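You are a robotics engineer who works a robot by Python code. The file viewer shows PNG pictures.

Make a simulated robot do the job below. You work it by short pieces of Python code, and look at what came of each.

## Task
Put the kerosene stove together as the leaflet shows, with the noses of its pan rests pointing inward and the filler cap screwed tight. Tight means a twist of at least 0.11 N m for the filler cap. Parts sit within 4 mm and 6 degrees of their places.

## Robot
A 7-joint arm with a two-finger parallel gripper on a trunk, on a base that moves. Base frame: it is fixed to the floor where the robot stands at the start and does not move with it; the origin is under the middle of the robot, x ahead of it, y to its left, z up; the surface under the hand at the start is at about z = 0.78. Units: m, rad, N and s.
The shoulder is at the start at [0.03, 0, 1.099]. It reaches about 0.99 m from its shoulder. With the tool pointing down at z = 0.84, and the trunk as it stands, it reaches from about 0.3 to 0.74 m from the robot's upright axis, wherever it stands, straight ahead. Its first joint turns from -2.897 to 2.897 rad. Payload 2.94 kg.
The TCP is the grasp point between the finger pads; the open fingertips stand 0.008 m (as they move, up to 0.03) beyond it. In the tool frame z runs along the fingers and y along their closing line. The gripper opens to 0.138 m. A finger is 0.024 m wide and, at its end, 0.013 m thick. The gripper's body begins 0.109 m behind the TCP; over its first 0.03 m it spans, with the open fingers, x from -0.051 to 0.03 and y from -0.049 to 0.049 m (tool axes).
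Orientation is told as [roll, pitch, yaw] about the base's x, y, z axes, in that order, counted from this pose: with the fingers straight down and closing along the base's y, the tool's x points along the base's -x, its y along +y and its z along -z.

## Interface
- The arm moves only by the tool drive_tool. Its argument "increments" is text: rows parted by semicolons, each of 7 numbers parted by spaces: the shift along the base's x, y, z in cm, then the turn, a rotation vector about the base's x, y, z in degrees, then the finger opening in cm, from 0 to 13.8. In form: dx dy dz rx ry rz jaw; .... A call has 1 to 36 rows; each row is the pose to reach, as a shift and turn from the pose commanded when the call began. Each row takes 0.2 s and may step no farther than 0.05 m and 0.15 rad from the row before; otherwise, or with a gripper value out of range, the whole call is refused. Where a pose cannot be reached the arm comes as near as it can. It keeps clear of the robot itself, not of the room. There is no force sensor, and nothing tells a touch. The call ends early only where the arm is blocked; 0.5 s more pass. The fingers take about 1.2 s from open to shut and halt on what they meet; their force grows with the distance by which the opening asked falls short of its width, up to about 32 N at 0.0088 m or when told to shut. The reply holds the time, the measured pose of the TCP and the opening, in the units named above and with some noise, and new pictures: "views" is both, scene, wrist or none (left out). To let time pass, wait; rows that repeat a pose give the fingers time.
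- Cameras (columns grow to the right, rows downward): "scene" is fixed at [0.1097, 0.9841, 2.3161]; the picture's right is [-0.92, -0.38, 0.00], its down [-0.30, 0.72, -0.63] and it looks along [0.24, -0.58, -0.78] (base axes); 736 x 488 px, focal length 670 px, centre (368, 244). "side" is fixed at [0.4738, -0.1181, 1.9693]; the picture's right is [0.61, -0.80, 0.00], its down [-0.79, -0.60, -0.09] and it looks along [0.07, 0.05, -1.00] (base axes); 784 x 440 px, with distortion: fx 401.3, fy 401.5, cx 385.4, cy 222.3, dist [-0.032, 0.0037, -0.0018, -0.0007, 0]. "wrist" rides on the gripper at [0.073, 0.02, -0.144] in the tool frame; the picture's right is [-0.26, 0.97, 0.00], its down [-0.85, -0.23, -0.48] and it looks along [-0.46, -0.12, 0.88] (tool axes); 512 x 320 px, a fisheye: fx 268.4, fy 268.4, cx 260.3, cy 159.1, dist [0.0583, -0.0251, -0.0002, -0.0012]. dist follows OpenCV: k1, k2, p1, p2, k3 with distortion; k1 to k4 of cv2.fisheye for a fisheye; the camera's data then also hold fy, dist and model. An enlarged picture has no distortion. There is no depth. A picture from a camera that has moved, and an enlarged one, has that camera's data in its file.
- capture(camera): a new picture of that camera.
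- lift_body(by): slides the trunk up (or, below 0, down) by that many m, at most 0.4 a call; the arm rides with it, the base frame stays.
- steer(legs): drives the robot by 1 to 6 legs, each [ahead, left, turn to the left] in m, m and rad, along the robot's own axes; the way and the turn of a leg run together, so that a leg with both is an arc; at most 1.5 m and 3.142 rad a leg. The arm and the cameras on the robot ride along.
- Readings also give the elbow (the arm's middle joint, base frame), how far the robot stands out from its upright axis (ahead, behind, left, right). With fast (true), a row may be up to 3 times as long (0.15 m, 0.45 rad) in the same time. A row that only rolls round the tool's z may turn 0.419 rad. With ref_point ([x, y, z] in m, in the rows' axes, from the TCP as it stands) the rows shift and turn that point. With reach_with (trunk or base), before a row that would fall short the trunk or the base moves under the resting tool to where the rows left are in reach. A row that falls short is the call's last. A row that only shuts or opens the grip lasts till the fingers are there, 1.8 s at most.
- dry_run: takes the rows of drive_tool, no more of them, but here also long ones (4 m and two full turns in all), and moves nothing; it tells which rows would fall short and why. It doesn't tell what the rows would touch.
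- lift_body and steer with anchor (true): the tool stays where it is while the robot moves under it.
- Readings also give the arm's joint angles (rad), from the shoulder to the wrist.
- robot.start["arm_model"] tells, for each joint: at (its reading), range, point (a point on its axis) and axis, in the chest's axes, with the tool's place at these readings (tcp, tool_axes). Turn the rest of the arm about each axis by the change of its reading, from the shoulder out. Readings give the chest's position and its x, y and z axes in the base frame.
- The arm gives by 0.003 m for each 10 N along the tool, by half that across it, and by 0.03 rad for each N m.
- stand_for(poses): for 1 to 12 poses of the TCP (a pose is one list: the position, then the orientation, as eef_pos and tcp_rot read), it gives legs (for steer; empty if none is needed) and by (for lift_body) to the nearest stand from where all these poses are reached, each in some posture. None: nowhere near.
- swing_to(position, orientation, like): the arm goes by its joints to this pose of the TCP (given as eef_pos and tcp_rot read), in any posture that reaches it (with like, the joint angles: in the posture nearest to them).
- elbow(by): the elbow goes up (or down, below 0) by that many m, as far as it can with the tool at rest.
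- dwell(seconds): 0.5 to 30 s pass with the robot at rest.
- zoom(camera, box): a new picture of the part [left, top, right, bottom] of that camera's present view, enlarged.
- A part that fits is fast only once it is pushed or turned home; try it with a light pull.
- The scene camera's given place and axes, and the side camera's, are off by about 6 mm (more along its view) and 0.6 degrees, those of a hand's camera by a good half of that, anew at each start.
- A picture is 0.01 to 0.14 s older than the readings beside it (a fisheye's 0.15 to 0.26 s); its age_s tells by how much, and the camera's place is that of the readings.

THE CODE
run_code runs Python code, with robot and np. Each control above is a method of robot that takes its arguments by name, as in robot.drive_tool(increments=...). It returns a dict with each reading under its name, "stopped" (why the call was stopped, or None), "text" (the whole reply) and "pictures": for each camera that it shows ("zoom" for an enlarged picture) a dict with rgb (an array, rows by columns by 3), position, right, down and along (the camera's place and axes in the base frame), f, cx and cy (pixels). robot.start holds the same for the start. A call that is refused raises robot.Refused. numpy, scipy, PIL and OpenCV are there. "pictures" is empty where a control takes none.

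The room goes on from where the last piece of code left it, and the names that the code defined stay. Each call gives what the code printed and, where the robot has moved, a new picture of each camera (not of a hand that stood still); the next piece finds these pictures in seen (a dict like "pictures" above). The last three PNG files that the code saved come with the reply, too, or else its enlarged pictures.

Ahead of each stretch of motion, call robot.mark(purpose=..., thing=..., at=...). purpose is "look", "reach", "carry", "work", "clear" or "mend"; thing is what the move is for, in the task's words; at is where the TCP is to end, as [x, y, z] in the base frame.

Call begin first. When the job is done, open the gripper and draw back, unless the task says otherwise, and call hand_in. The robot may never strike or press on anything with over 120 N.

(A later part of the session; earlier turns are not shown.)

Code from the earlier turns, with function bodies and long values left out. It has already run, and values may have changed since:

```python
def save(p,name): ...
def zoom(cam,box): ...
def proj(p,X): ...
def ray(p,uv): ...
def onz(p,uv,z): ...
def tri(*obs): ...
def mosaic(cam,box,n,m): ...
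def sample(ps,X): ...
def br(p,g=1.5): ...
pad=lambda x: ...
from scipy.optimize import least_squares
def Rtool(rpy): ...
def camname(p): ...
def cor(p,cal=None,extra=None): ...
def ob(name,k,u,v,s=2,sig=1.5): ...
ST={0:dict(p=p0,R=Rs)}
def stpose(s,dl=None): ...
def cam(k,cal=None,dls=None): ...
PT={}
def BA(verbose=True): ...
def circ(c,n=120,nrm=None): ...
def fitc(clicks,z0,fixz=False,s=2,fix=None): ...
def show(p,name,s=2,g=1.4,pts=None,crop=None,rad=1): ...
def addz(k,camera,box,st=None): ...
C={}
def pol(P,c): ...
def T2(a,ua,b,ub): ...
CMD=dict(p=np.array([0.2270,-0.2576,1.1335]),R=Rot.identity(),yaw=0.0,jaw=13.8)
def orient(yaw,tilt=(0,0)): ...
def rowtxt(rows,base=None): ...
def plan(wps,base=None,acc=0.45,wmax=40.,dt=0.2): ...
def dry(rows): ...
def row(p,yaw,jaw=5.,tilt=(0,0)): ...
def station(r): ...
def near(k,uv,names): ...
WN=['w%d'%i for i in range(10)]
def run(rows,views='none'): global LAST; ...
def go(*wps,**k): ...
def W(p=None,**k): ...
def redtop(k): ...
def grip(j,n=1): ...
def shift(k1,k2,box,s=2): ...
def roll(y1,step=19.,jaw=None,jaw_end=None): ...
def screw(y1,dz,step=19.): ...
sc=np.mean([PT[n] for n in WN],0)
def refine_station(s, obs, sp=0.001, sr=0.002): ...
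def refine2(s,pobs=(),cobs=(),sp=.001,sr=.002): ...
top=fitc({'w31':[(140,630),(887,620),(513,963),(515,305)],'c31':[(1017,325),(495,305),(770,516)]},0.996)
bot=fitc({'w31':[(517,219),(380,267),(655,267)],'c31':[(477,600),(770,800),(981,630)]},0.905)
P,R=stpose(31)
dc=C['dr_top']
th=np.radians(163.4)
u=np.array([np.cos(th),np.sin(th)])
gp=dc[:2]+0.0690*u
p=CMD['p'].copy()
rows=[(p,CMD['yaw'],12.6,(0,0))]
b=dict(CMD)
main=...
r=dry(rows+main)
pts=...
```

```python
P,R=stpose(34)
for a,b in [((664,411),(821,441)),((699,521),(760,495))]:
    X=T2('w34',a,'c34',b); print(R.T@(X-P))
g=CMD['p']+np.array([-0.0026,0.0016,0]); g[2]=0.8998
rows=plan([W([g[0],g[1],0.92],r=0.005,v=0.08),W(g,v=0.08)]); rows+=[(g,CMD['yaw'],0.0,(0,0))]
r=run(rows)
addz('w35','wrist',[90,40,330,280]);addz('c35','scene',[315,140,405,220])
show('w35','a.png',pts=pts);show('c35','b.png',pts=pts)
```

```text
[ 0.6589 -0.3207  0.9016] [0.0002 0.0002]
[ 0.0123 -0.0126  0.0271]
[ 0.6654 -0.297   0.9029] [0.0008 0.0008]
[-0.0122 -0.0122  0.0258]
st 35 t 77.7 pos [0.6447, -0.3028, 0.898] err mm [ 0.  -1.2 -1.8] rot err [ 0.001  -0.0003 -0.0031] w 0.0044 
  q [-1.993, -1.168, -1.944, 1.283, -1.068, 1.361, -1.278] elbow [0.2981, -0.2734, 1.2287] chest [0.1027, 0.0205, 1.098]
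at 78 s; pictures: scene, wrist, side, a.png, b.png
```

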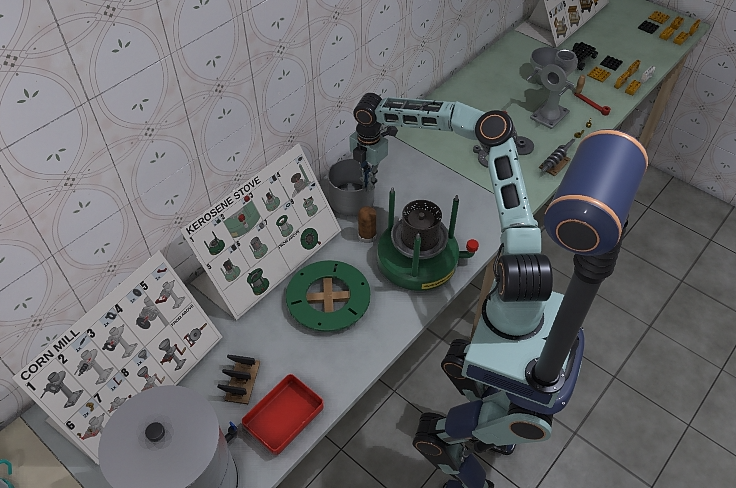

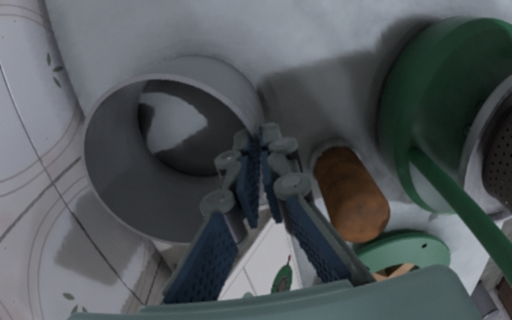

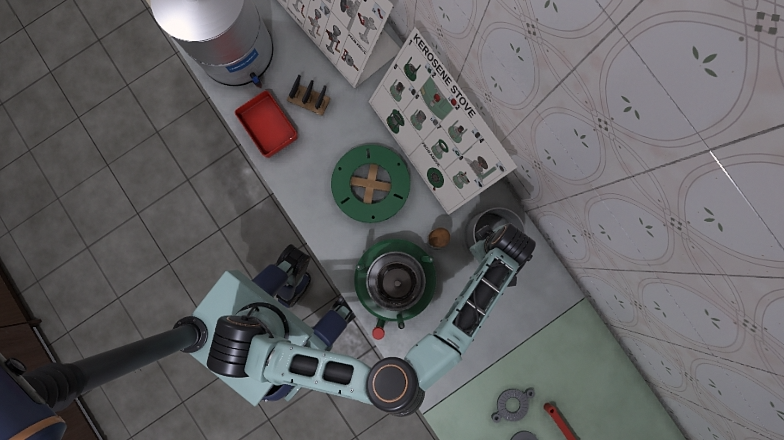

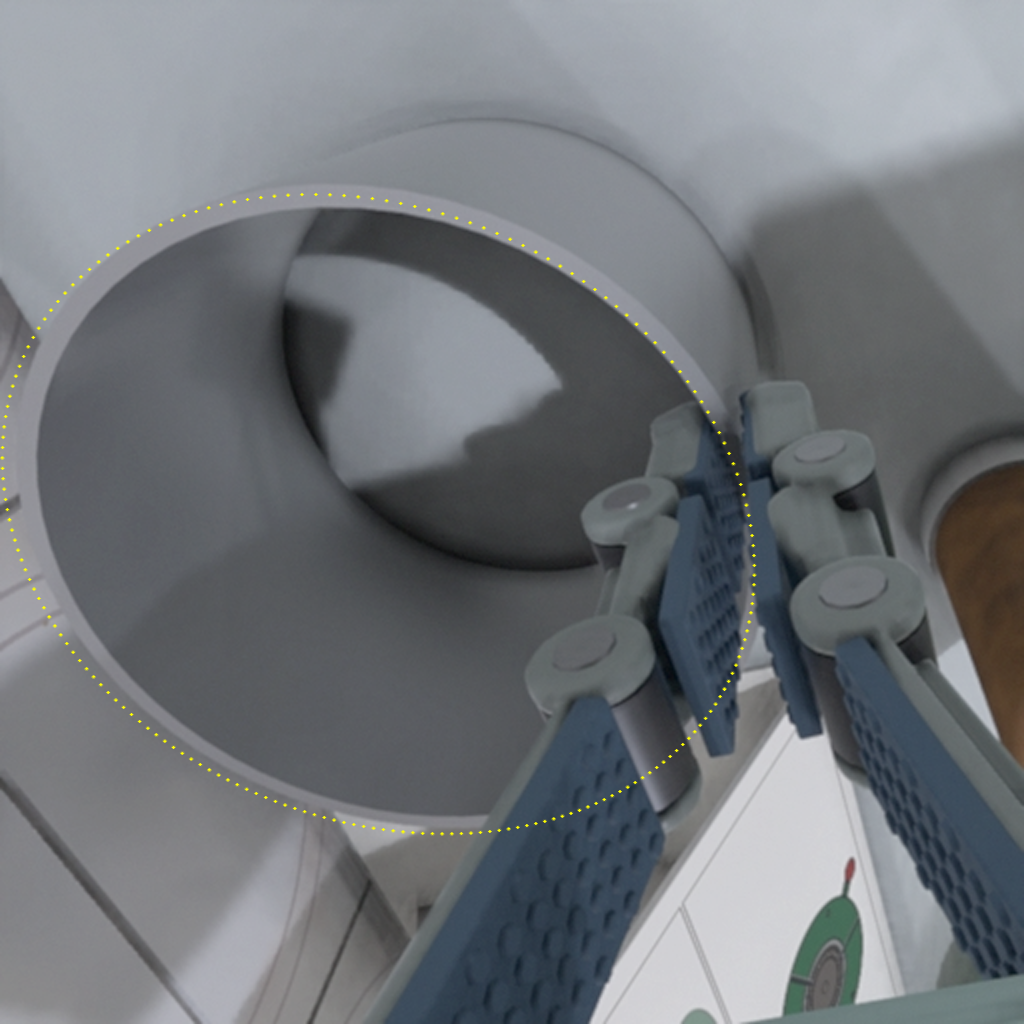

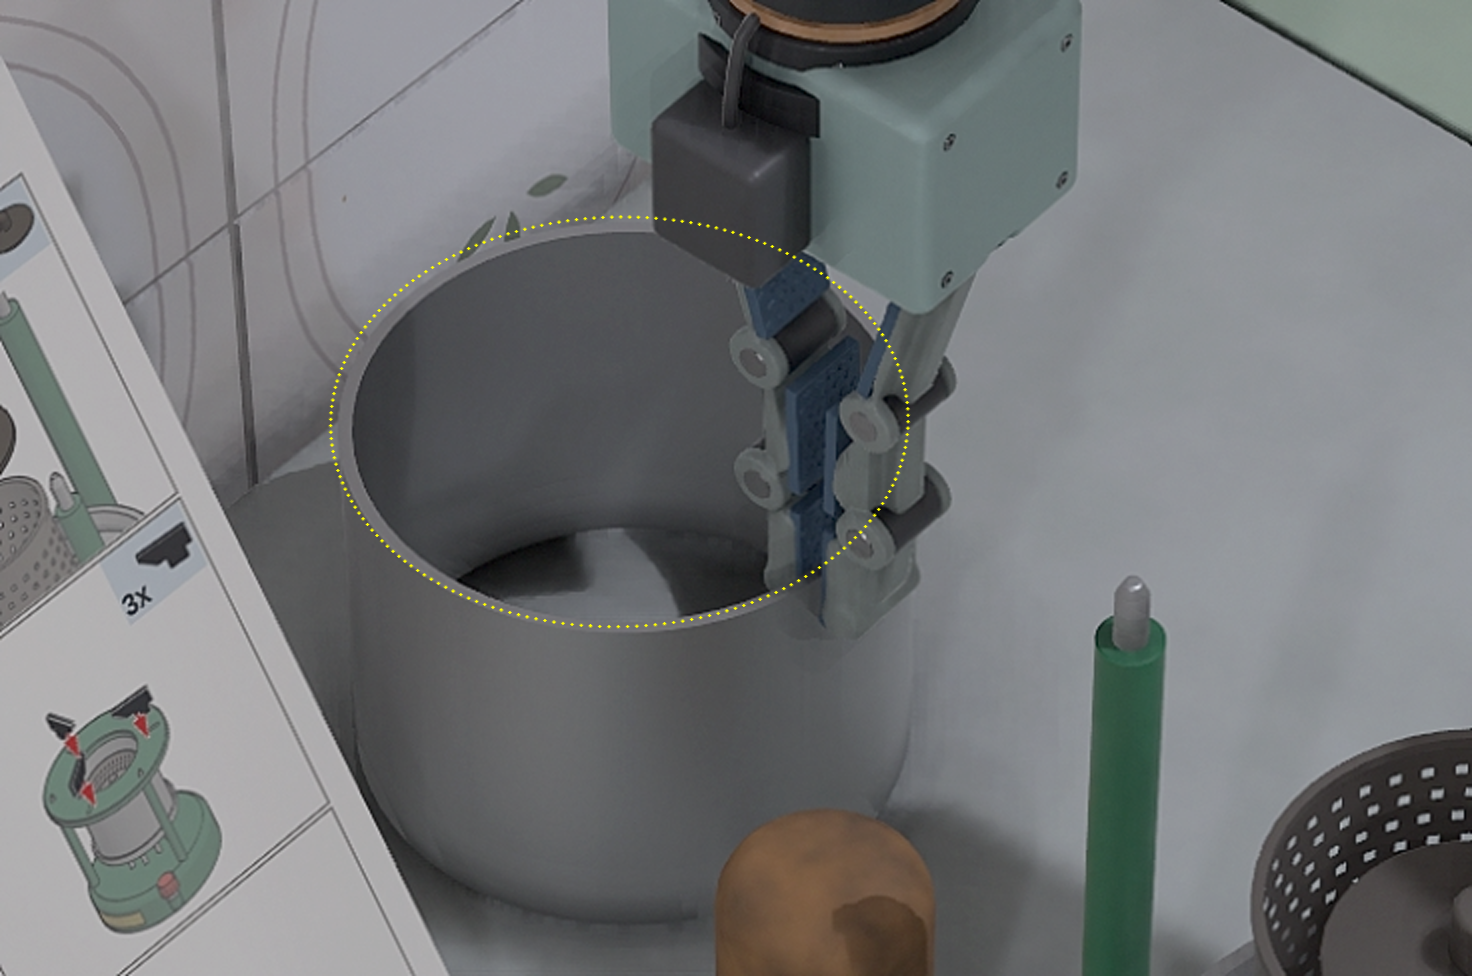

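```python
robot.mark(purpose='carry',thing='drum',at=[0.373,-0.156,1.003])
addz('w35b','wrist',[70,40,310,280])
g=CMD['p'].copy()
go(W([g[0],g[1],0.945],v=0.1))
addz('w36','wrist',[70,40,310,280]);addz('c36','scene',[315,130,405,210]);addz('s36','side',[420,195,545,270])
show('w35b','a.png');show('w36','b.png');show('c36','c.png')
```

```text
st 36 t 78.7 pos [0.6456, -0.3033, 0.9452] err mm [ 0.9 -1.7  0.2] rot err [ 0.0021  0.0035 -0.0011] w 0.0044 
  q [-2.004, -1.107, -1.927, 1.232, -1.009, 1.431, -1.312] elbow [0.2966, -0.2623, 1.2465] chest [0.1032, 0.0206, 1.0991]
at 79 s; pictures: scene, wrist, side, a.png, b.png, c.png
```

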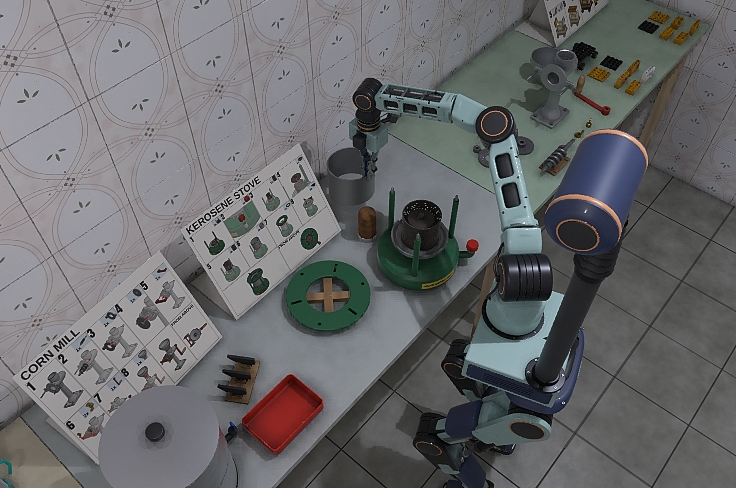

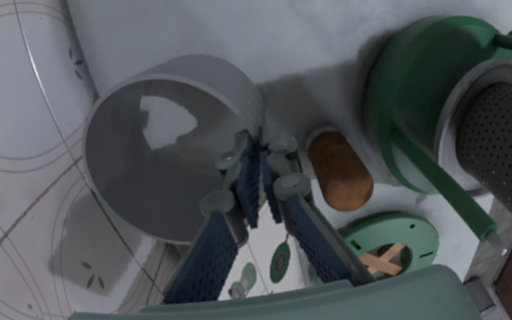

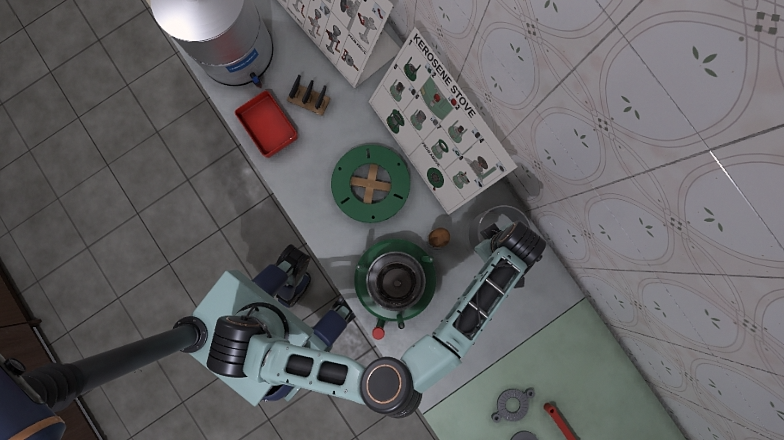

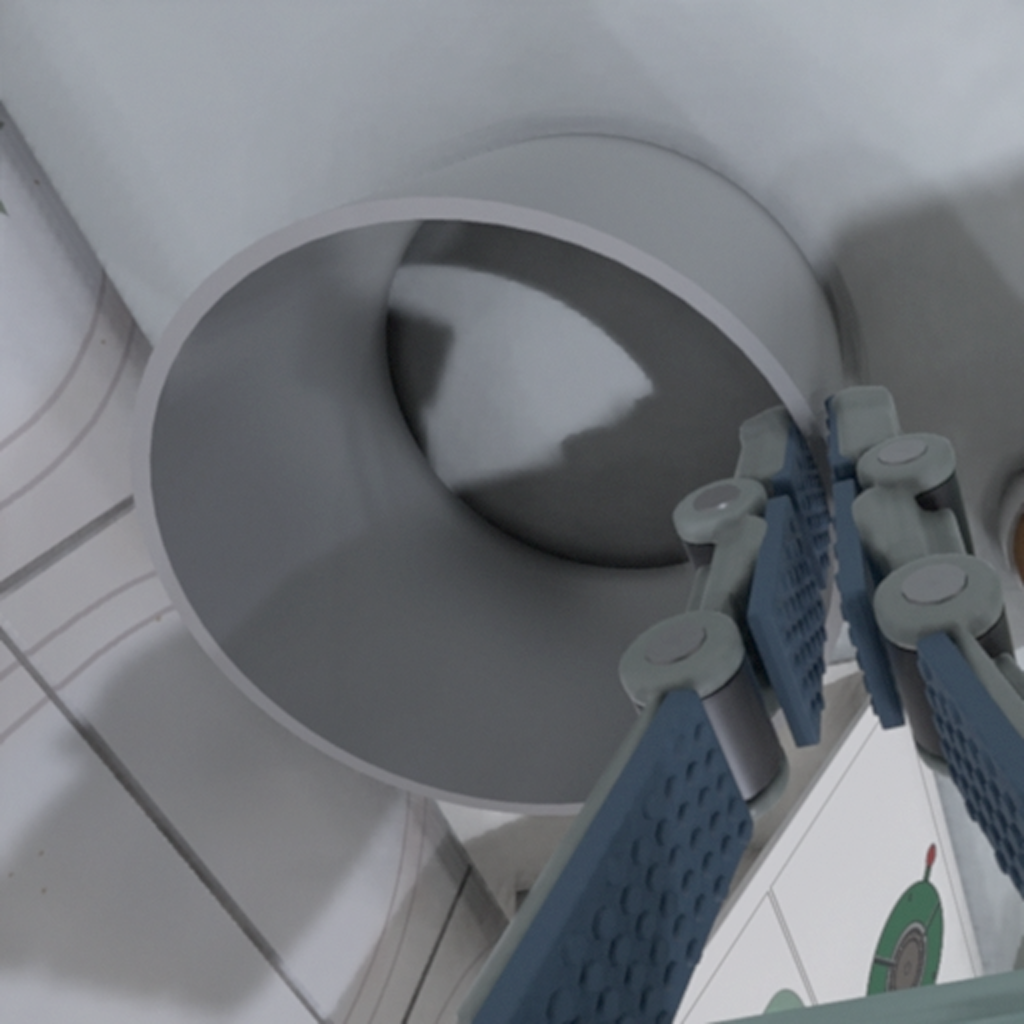

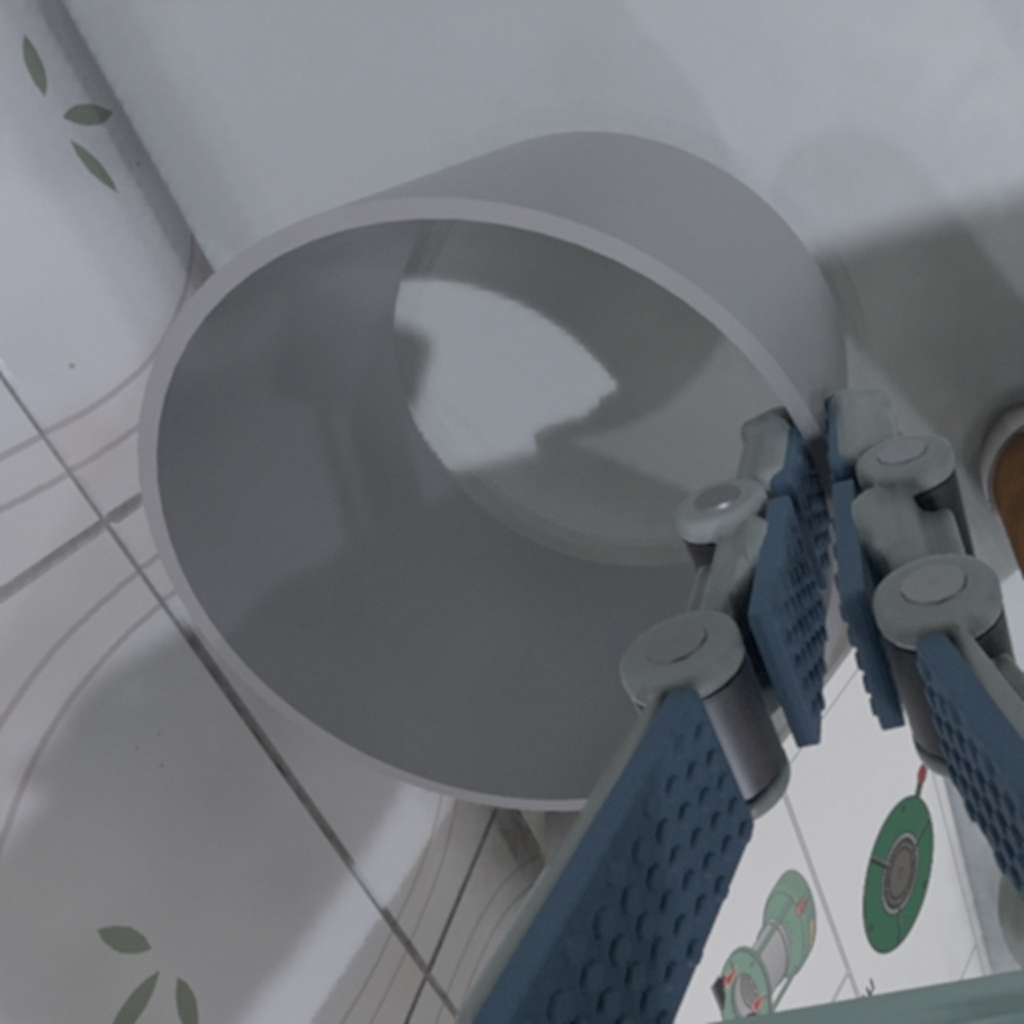

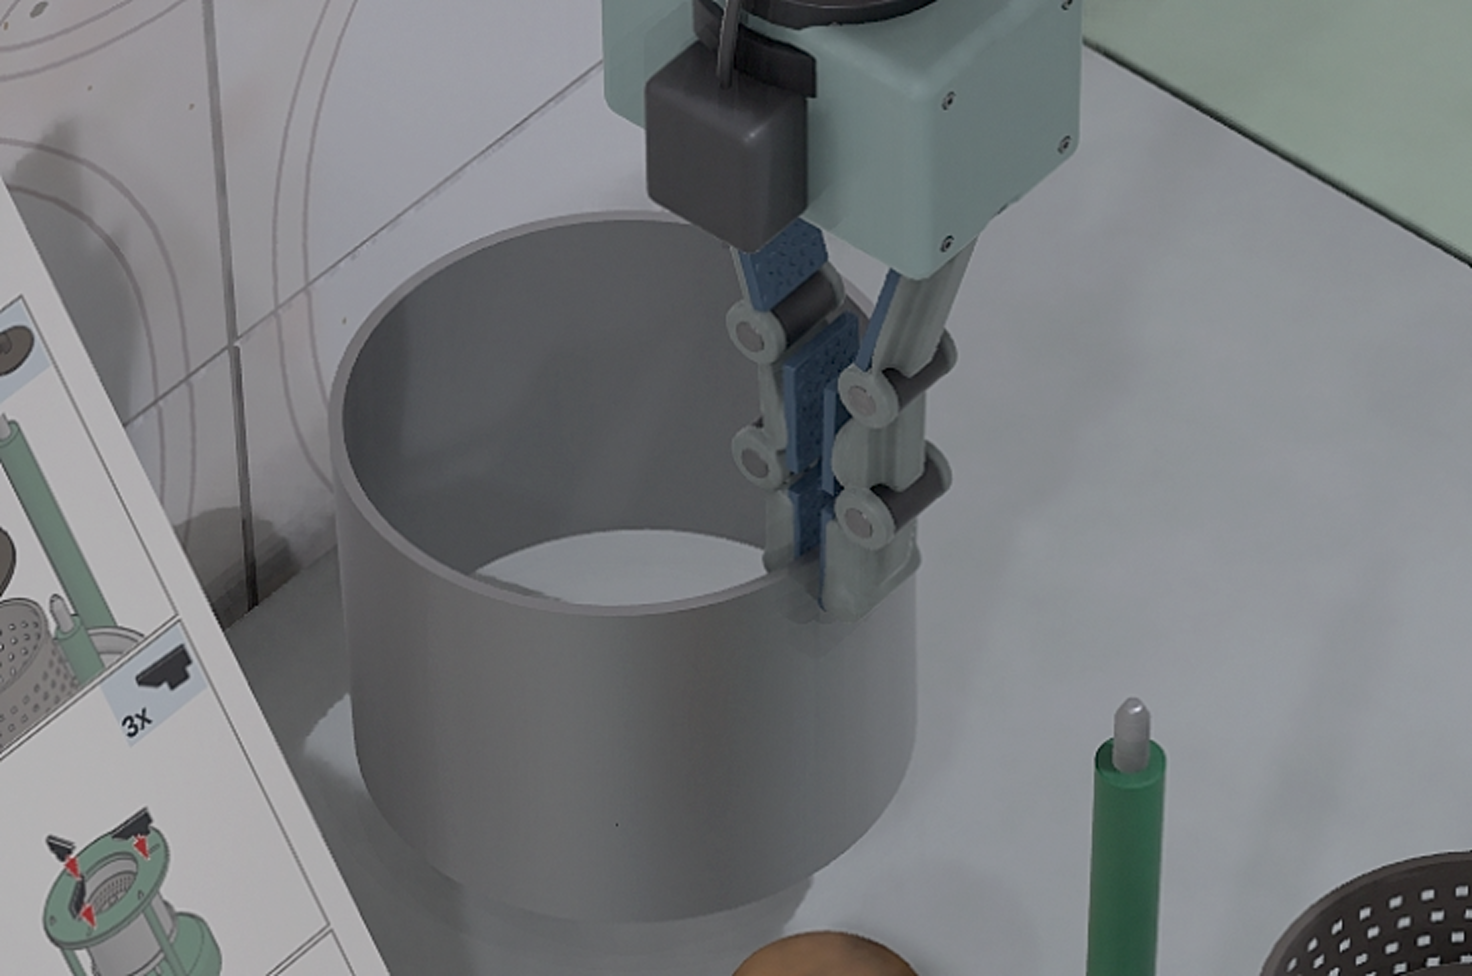

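```python
tl=(-0.286*0.015,-0.958*0.015)
tp=sc[:2]+0.0688*u; print(tp)
rows=plan([W([g[0]-0.005,g[1]+0.003,1.07],r=0.06,tilt=tl),W([0.585,-0.27,1.168],r=0.05),W([tp[0],tp[1],1.168],r=0.04),W([tp[0],tp[1],1.12],r=0.01),W([tp[0],tp[1],1.027],v=0.11)],acc=0.35)
r=dry(rows)
if 'every row' in r['text']:
    run(rows)
    addz('w37','wrist',[70,20,310,260]);addz('c37','scene',[378,180,462,262]);addz('s37','side',[355,242,440,318])
    pts=[(circ([*sc[:2],0.8922,0.0789]),(255,255,0)),(np.array([PT[n] for n in ['pinA','pinB','pinC']]),(255,0,255))]
    show('w37','a.png',pts=pts);show('c37','b.png',pts=pts);show('s37','c.png',pts=pts)
```

```text
[ 0.3735 -0.1564]
every row is in reach
st 37 t 82.6 pos [0.3737, -0.1563, 1.0286] err mm [0.2 0.1 1.6] rot err [-0.001   0.0003  0.0009] w 0.0044 
  q [-0.974, -0.738, -1.164, 2.286, -0.709, 1.271, -1.114] elbow [0.027, -0.1919, 1.3716] chest [0.1033, 0.0205, 1.0989]
at 83 s; pictures: scene, wrist, side, a.png, b.png, c.png
```

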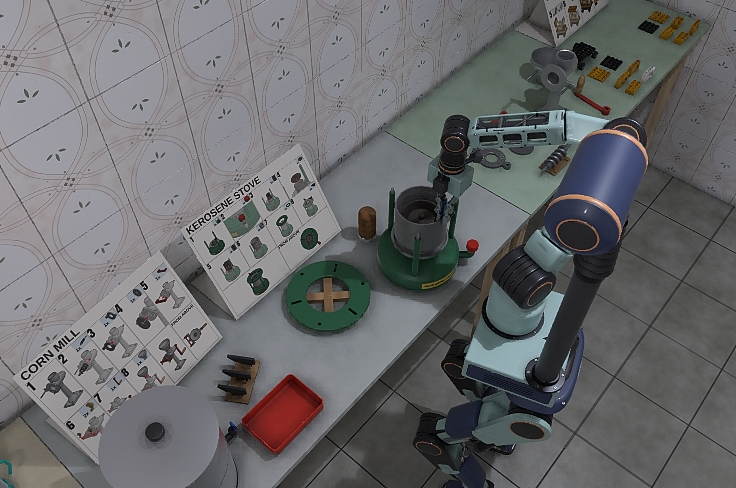

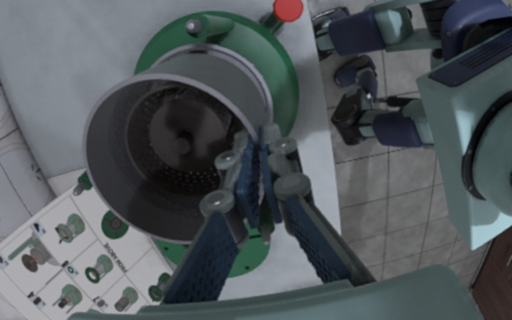

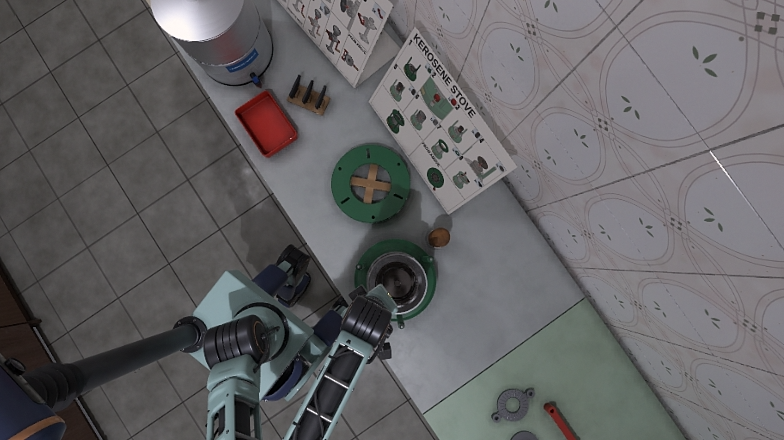

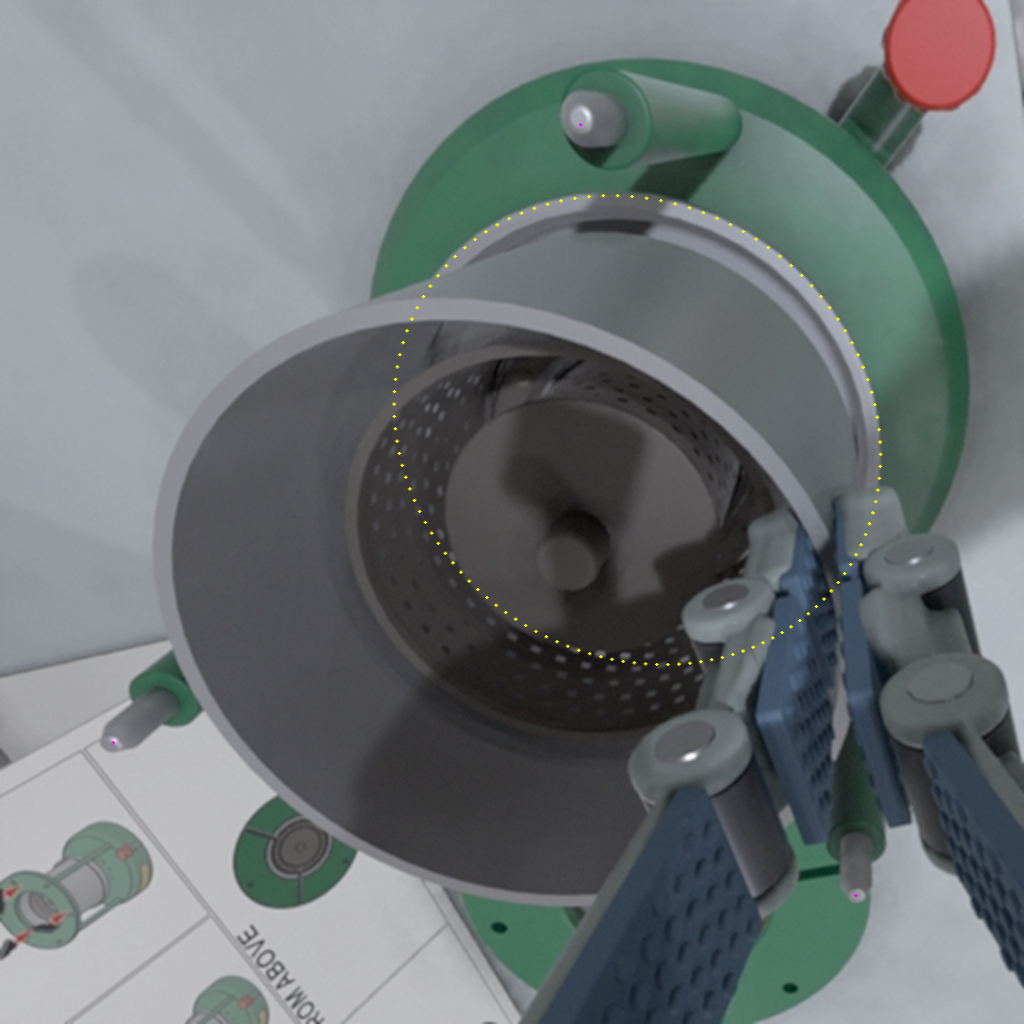

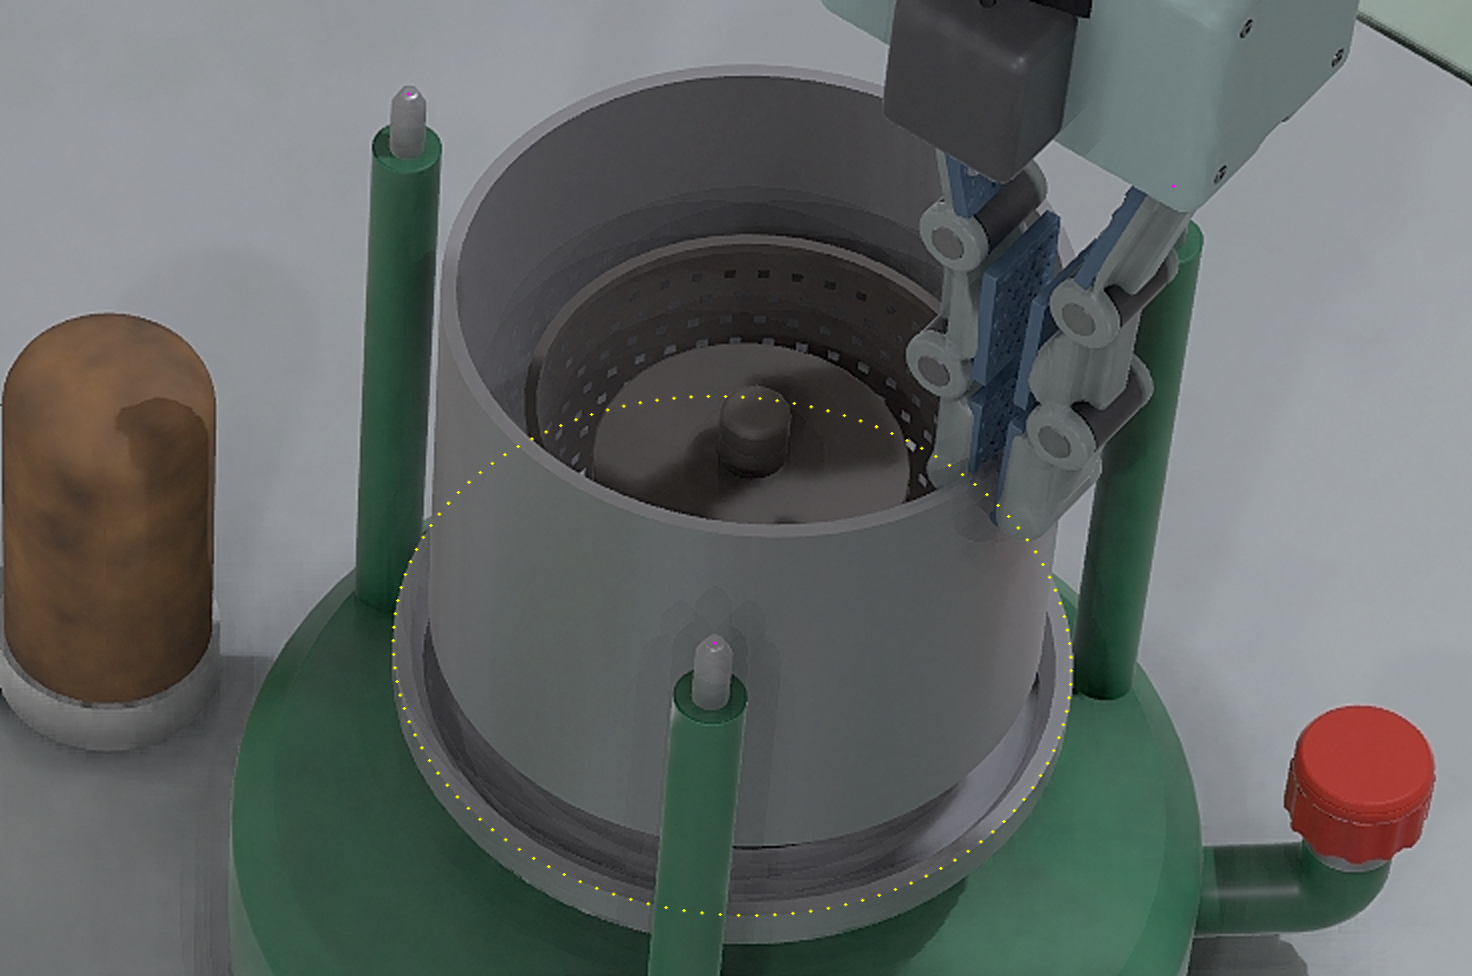

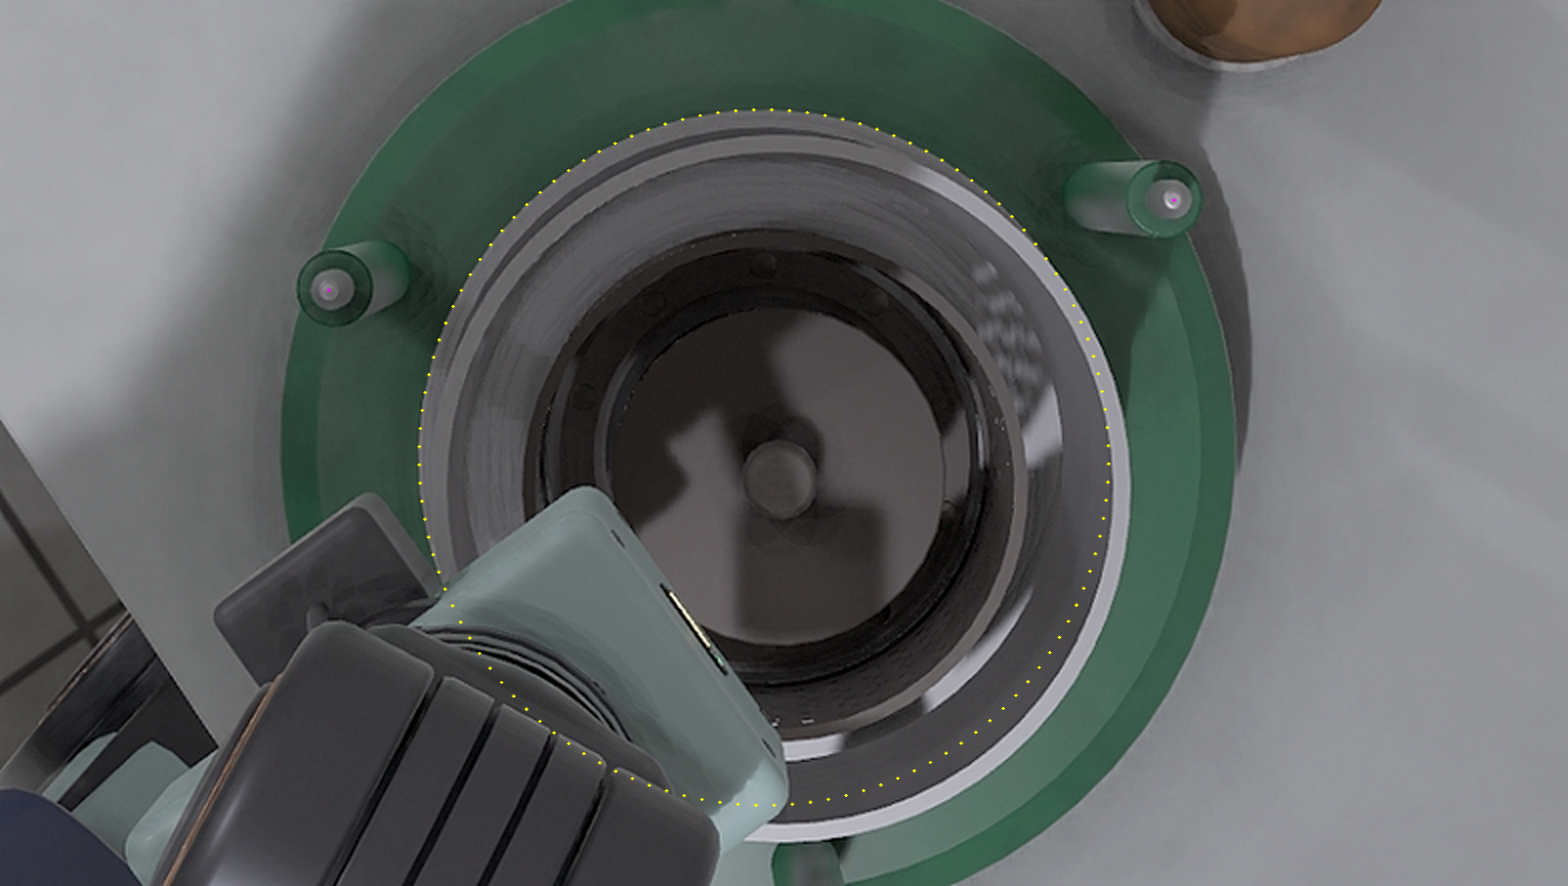

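```python
refine2(37,[(PT['pinB'],'w37',(581,118),2),(PT['pinA'],'w37',(113,742),2),(PT['pinC'],'w37',(856,895),2),(PT['hA'],'w37',(499,928),2),(PT['hC'],'w37',(790,988),2)])
def onplane(cm,uv,c,n):
    o,d=ray(cm,np.array(uv)/2); return o+d*((c-o)@n)/(d@n)
def fitcyl(obs,x0):
    # obs: (height along axis, radius, key, clicks)
    def f(x):
        n=np.array([x[3],x[4],1.]);n/=np.linalg.norm(n);r=[]
        for h,rad,k,uvs in obs:
            c=x[:3]+n*h;cm=cam(k)
            r+=[(np.linalg.norm(onplane(cm,a,c,n)-c)-rad)*1000 for a in uvs]
        return np.array(r)
    o=least_squares(f,np.array(x0,float),x_scale=[1e-3]*3+[1e-2]*2,loss='soft_l1',f_scale=.5); print(o.x,np.round(o.fun,1)); return o.x
def cylc(x,h,rad,n=160):
    a=np.array([x[3],x[4],1.]);a/=np.linalg.norm(a); e1=np.cross(a,[0,1,0]);e1/=np.linalg.norm(e1);e2=np.cross(a,e1);t=np.linspace(0,2*np.pi,n,endpoint=False)[:,None]
    return x[:3]+a*h+rad*(np.cos(t)*e1+np.sin(t)*e2)
H=0.107
x=fitcyl([(H,.0711,'s37',[(781,135),(1131,489),(790,842)]),(H,.0711,'c37',[(752,64),(441,285),(775,537)]),(H,.0711,'w37',[(153,550),(440,298),(560,906)]),
 (0,.0711,'c37',[(765,848),(430,610)]),(0,.0711,'w37',[(600,233)]),(0,.0675,'s37',[(1061,440),(810,756)])],[*sc[:2],0.908,0,0])
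pts=[(cylc(x,H,.0711),(255,255,0)),(cylc(x,0,.0711),(0,255,255))]
show('w37','a.png',pts=pts);show('c37','b.png',pts=pts);show('s37','c.png',pts=pts+[(cylc(x,0,.0675),(255,0,255))])
```

```text
station 37 [-0.0003  0.0008  0.0001  0.0006  0.0005 -0.0003] res [-0.   0.8 -0.7 -0.5  0.4 -0.3  0.3 -0.7  0.4  0.3]
[ 0.4396 -0.175   0.908   0.0063 -0.0029] [-0.1  0.6 -0.1 -0.2 -0.1  0.3  0.6  0.1  0.2  0.2 -0.7 -0.2  0.1 -0. ]
at 83 s; pictures: a.png, b.png, c.png
```

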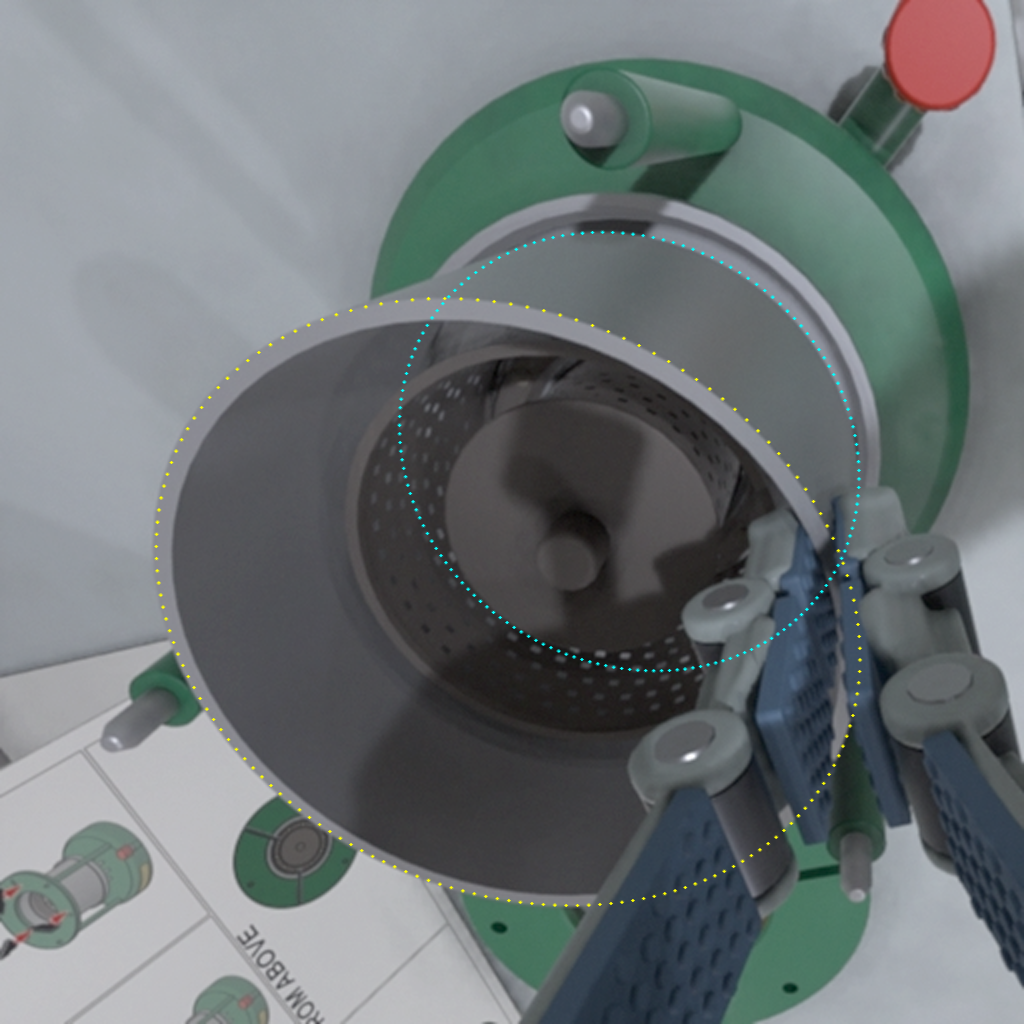

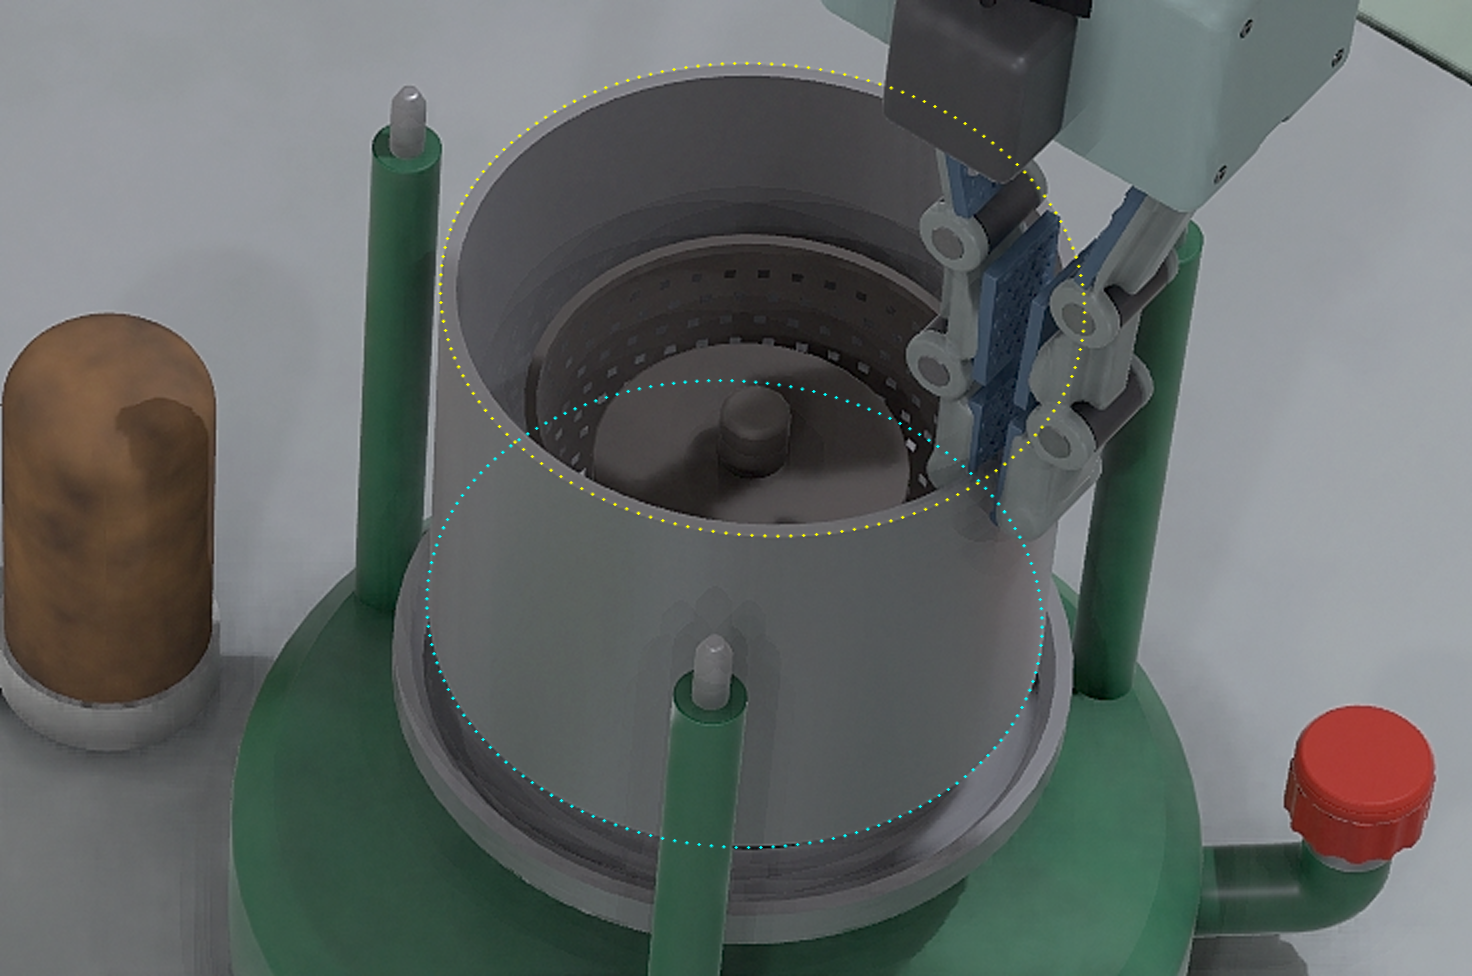

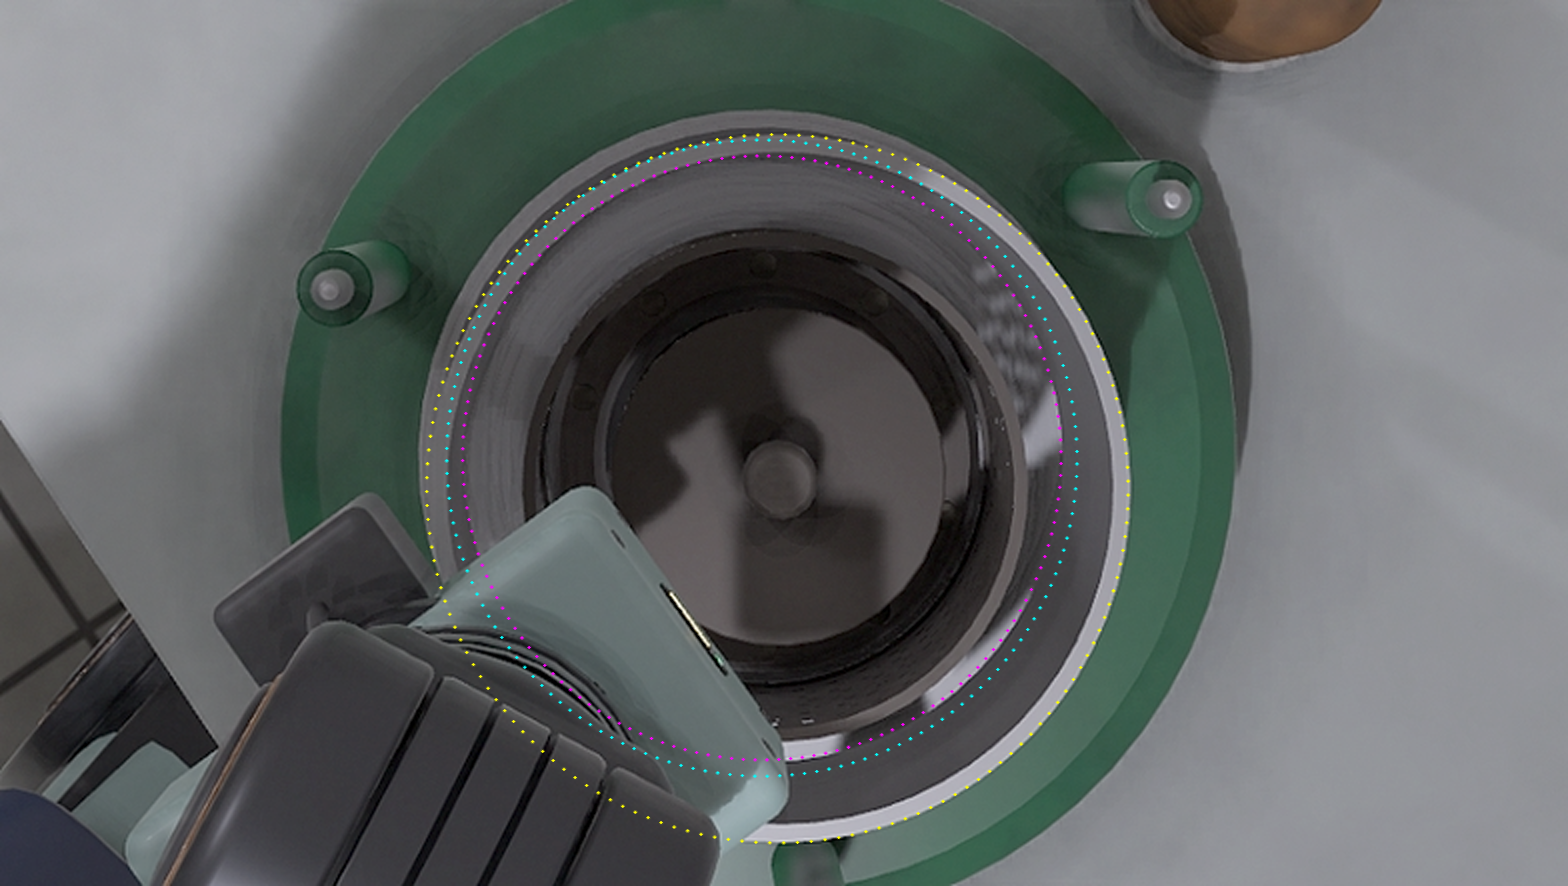

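```python
p=CMD['p']+np.array([0.0,-0.0007,0])
go(W([p[0],p[1],1.021],v=0.04,r=0.003),W([p[0],p[1],1.0018],v=0.035))
addz('w38','wrist',[70,20,310,260]);addz('c38','scene',[378,180,462,262]);addz('s38','side',[355,242,440,318])
x0=np.array([*sc[:2],0.8835,0,0]);pts=[(cylc(x0,H,.0711),(255,255,0))]
show('w38','a.png',pts=pts);show('c38','b.png',pts=pts);show('s38','c.png',pts=pts)
```

```text
st 38 t 83.7 pos [0.3739, -0.1572, 1.0027] err mm [ 0.4 -0.1  0.9] rot err [-0.0015 -0.0016 -0.0001] w 0.0044 
  q [-1.0, -0.73, -1.237, 2.33, -0.749, 1.194, -1.1] elbow [0.0364, -0.1943, 1.374] chest [0.103, 0.0206, 1.099]
at 84 s; pictures: scene, wrist, side, a.png, b.png, c.png
```

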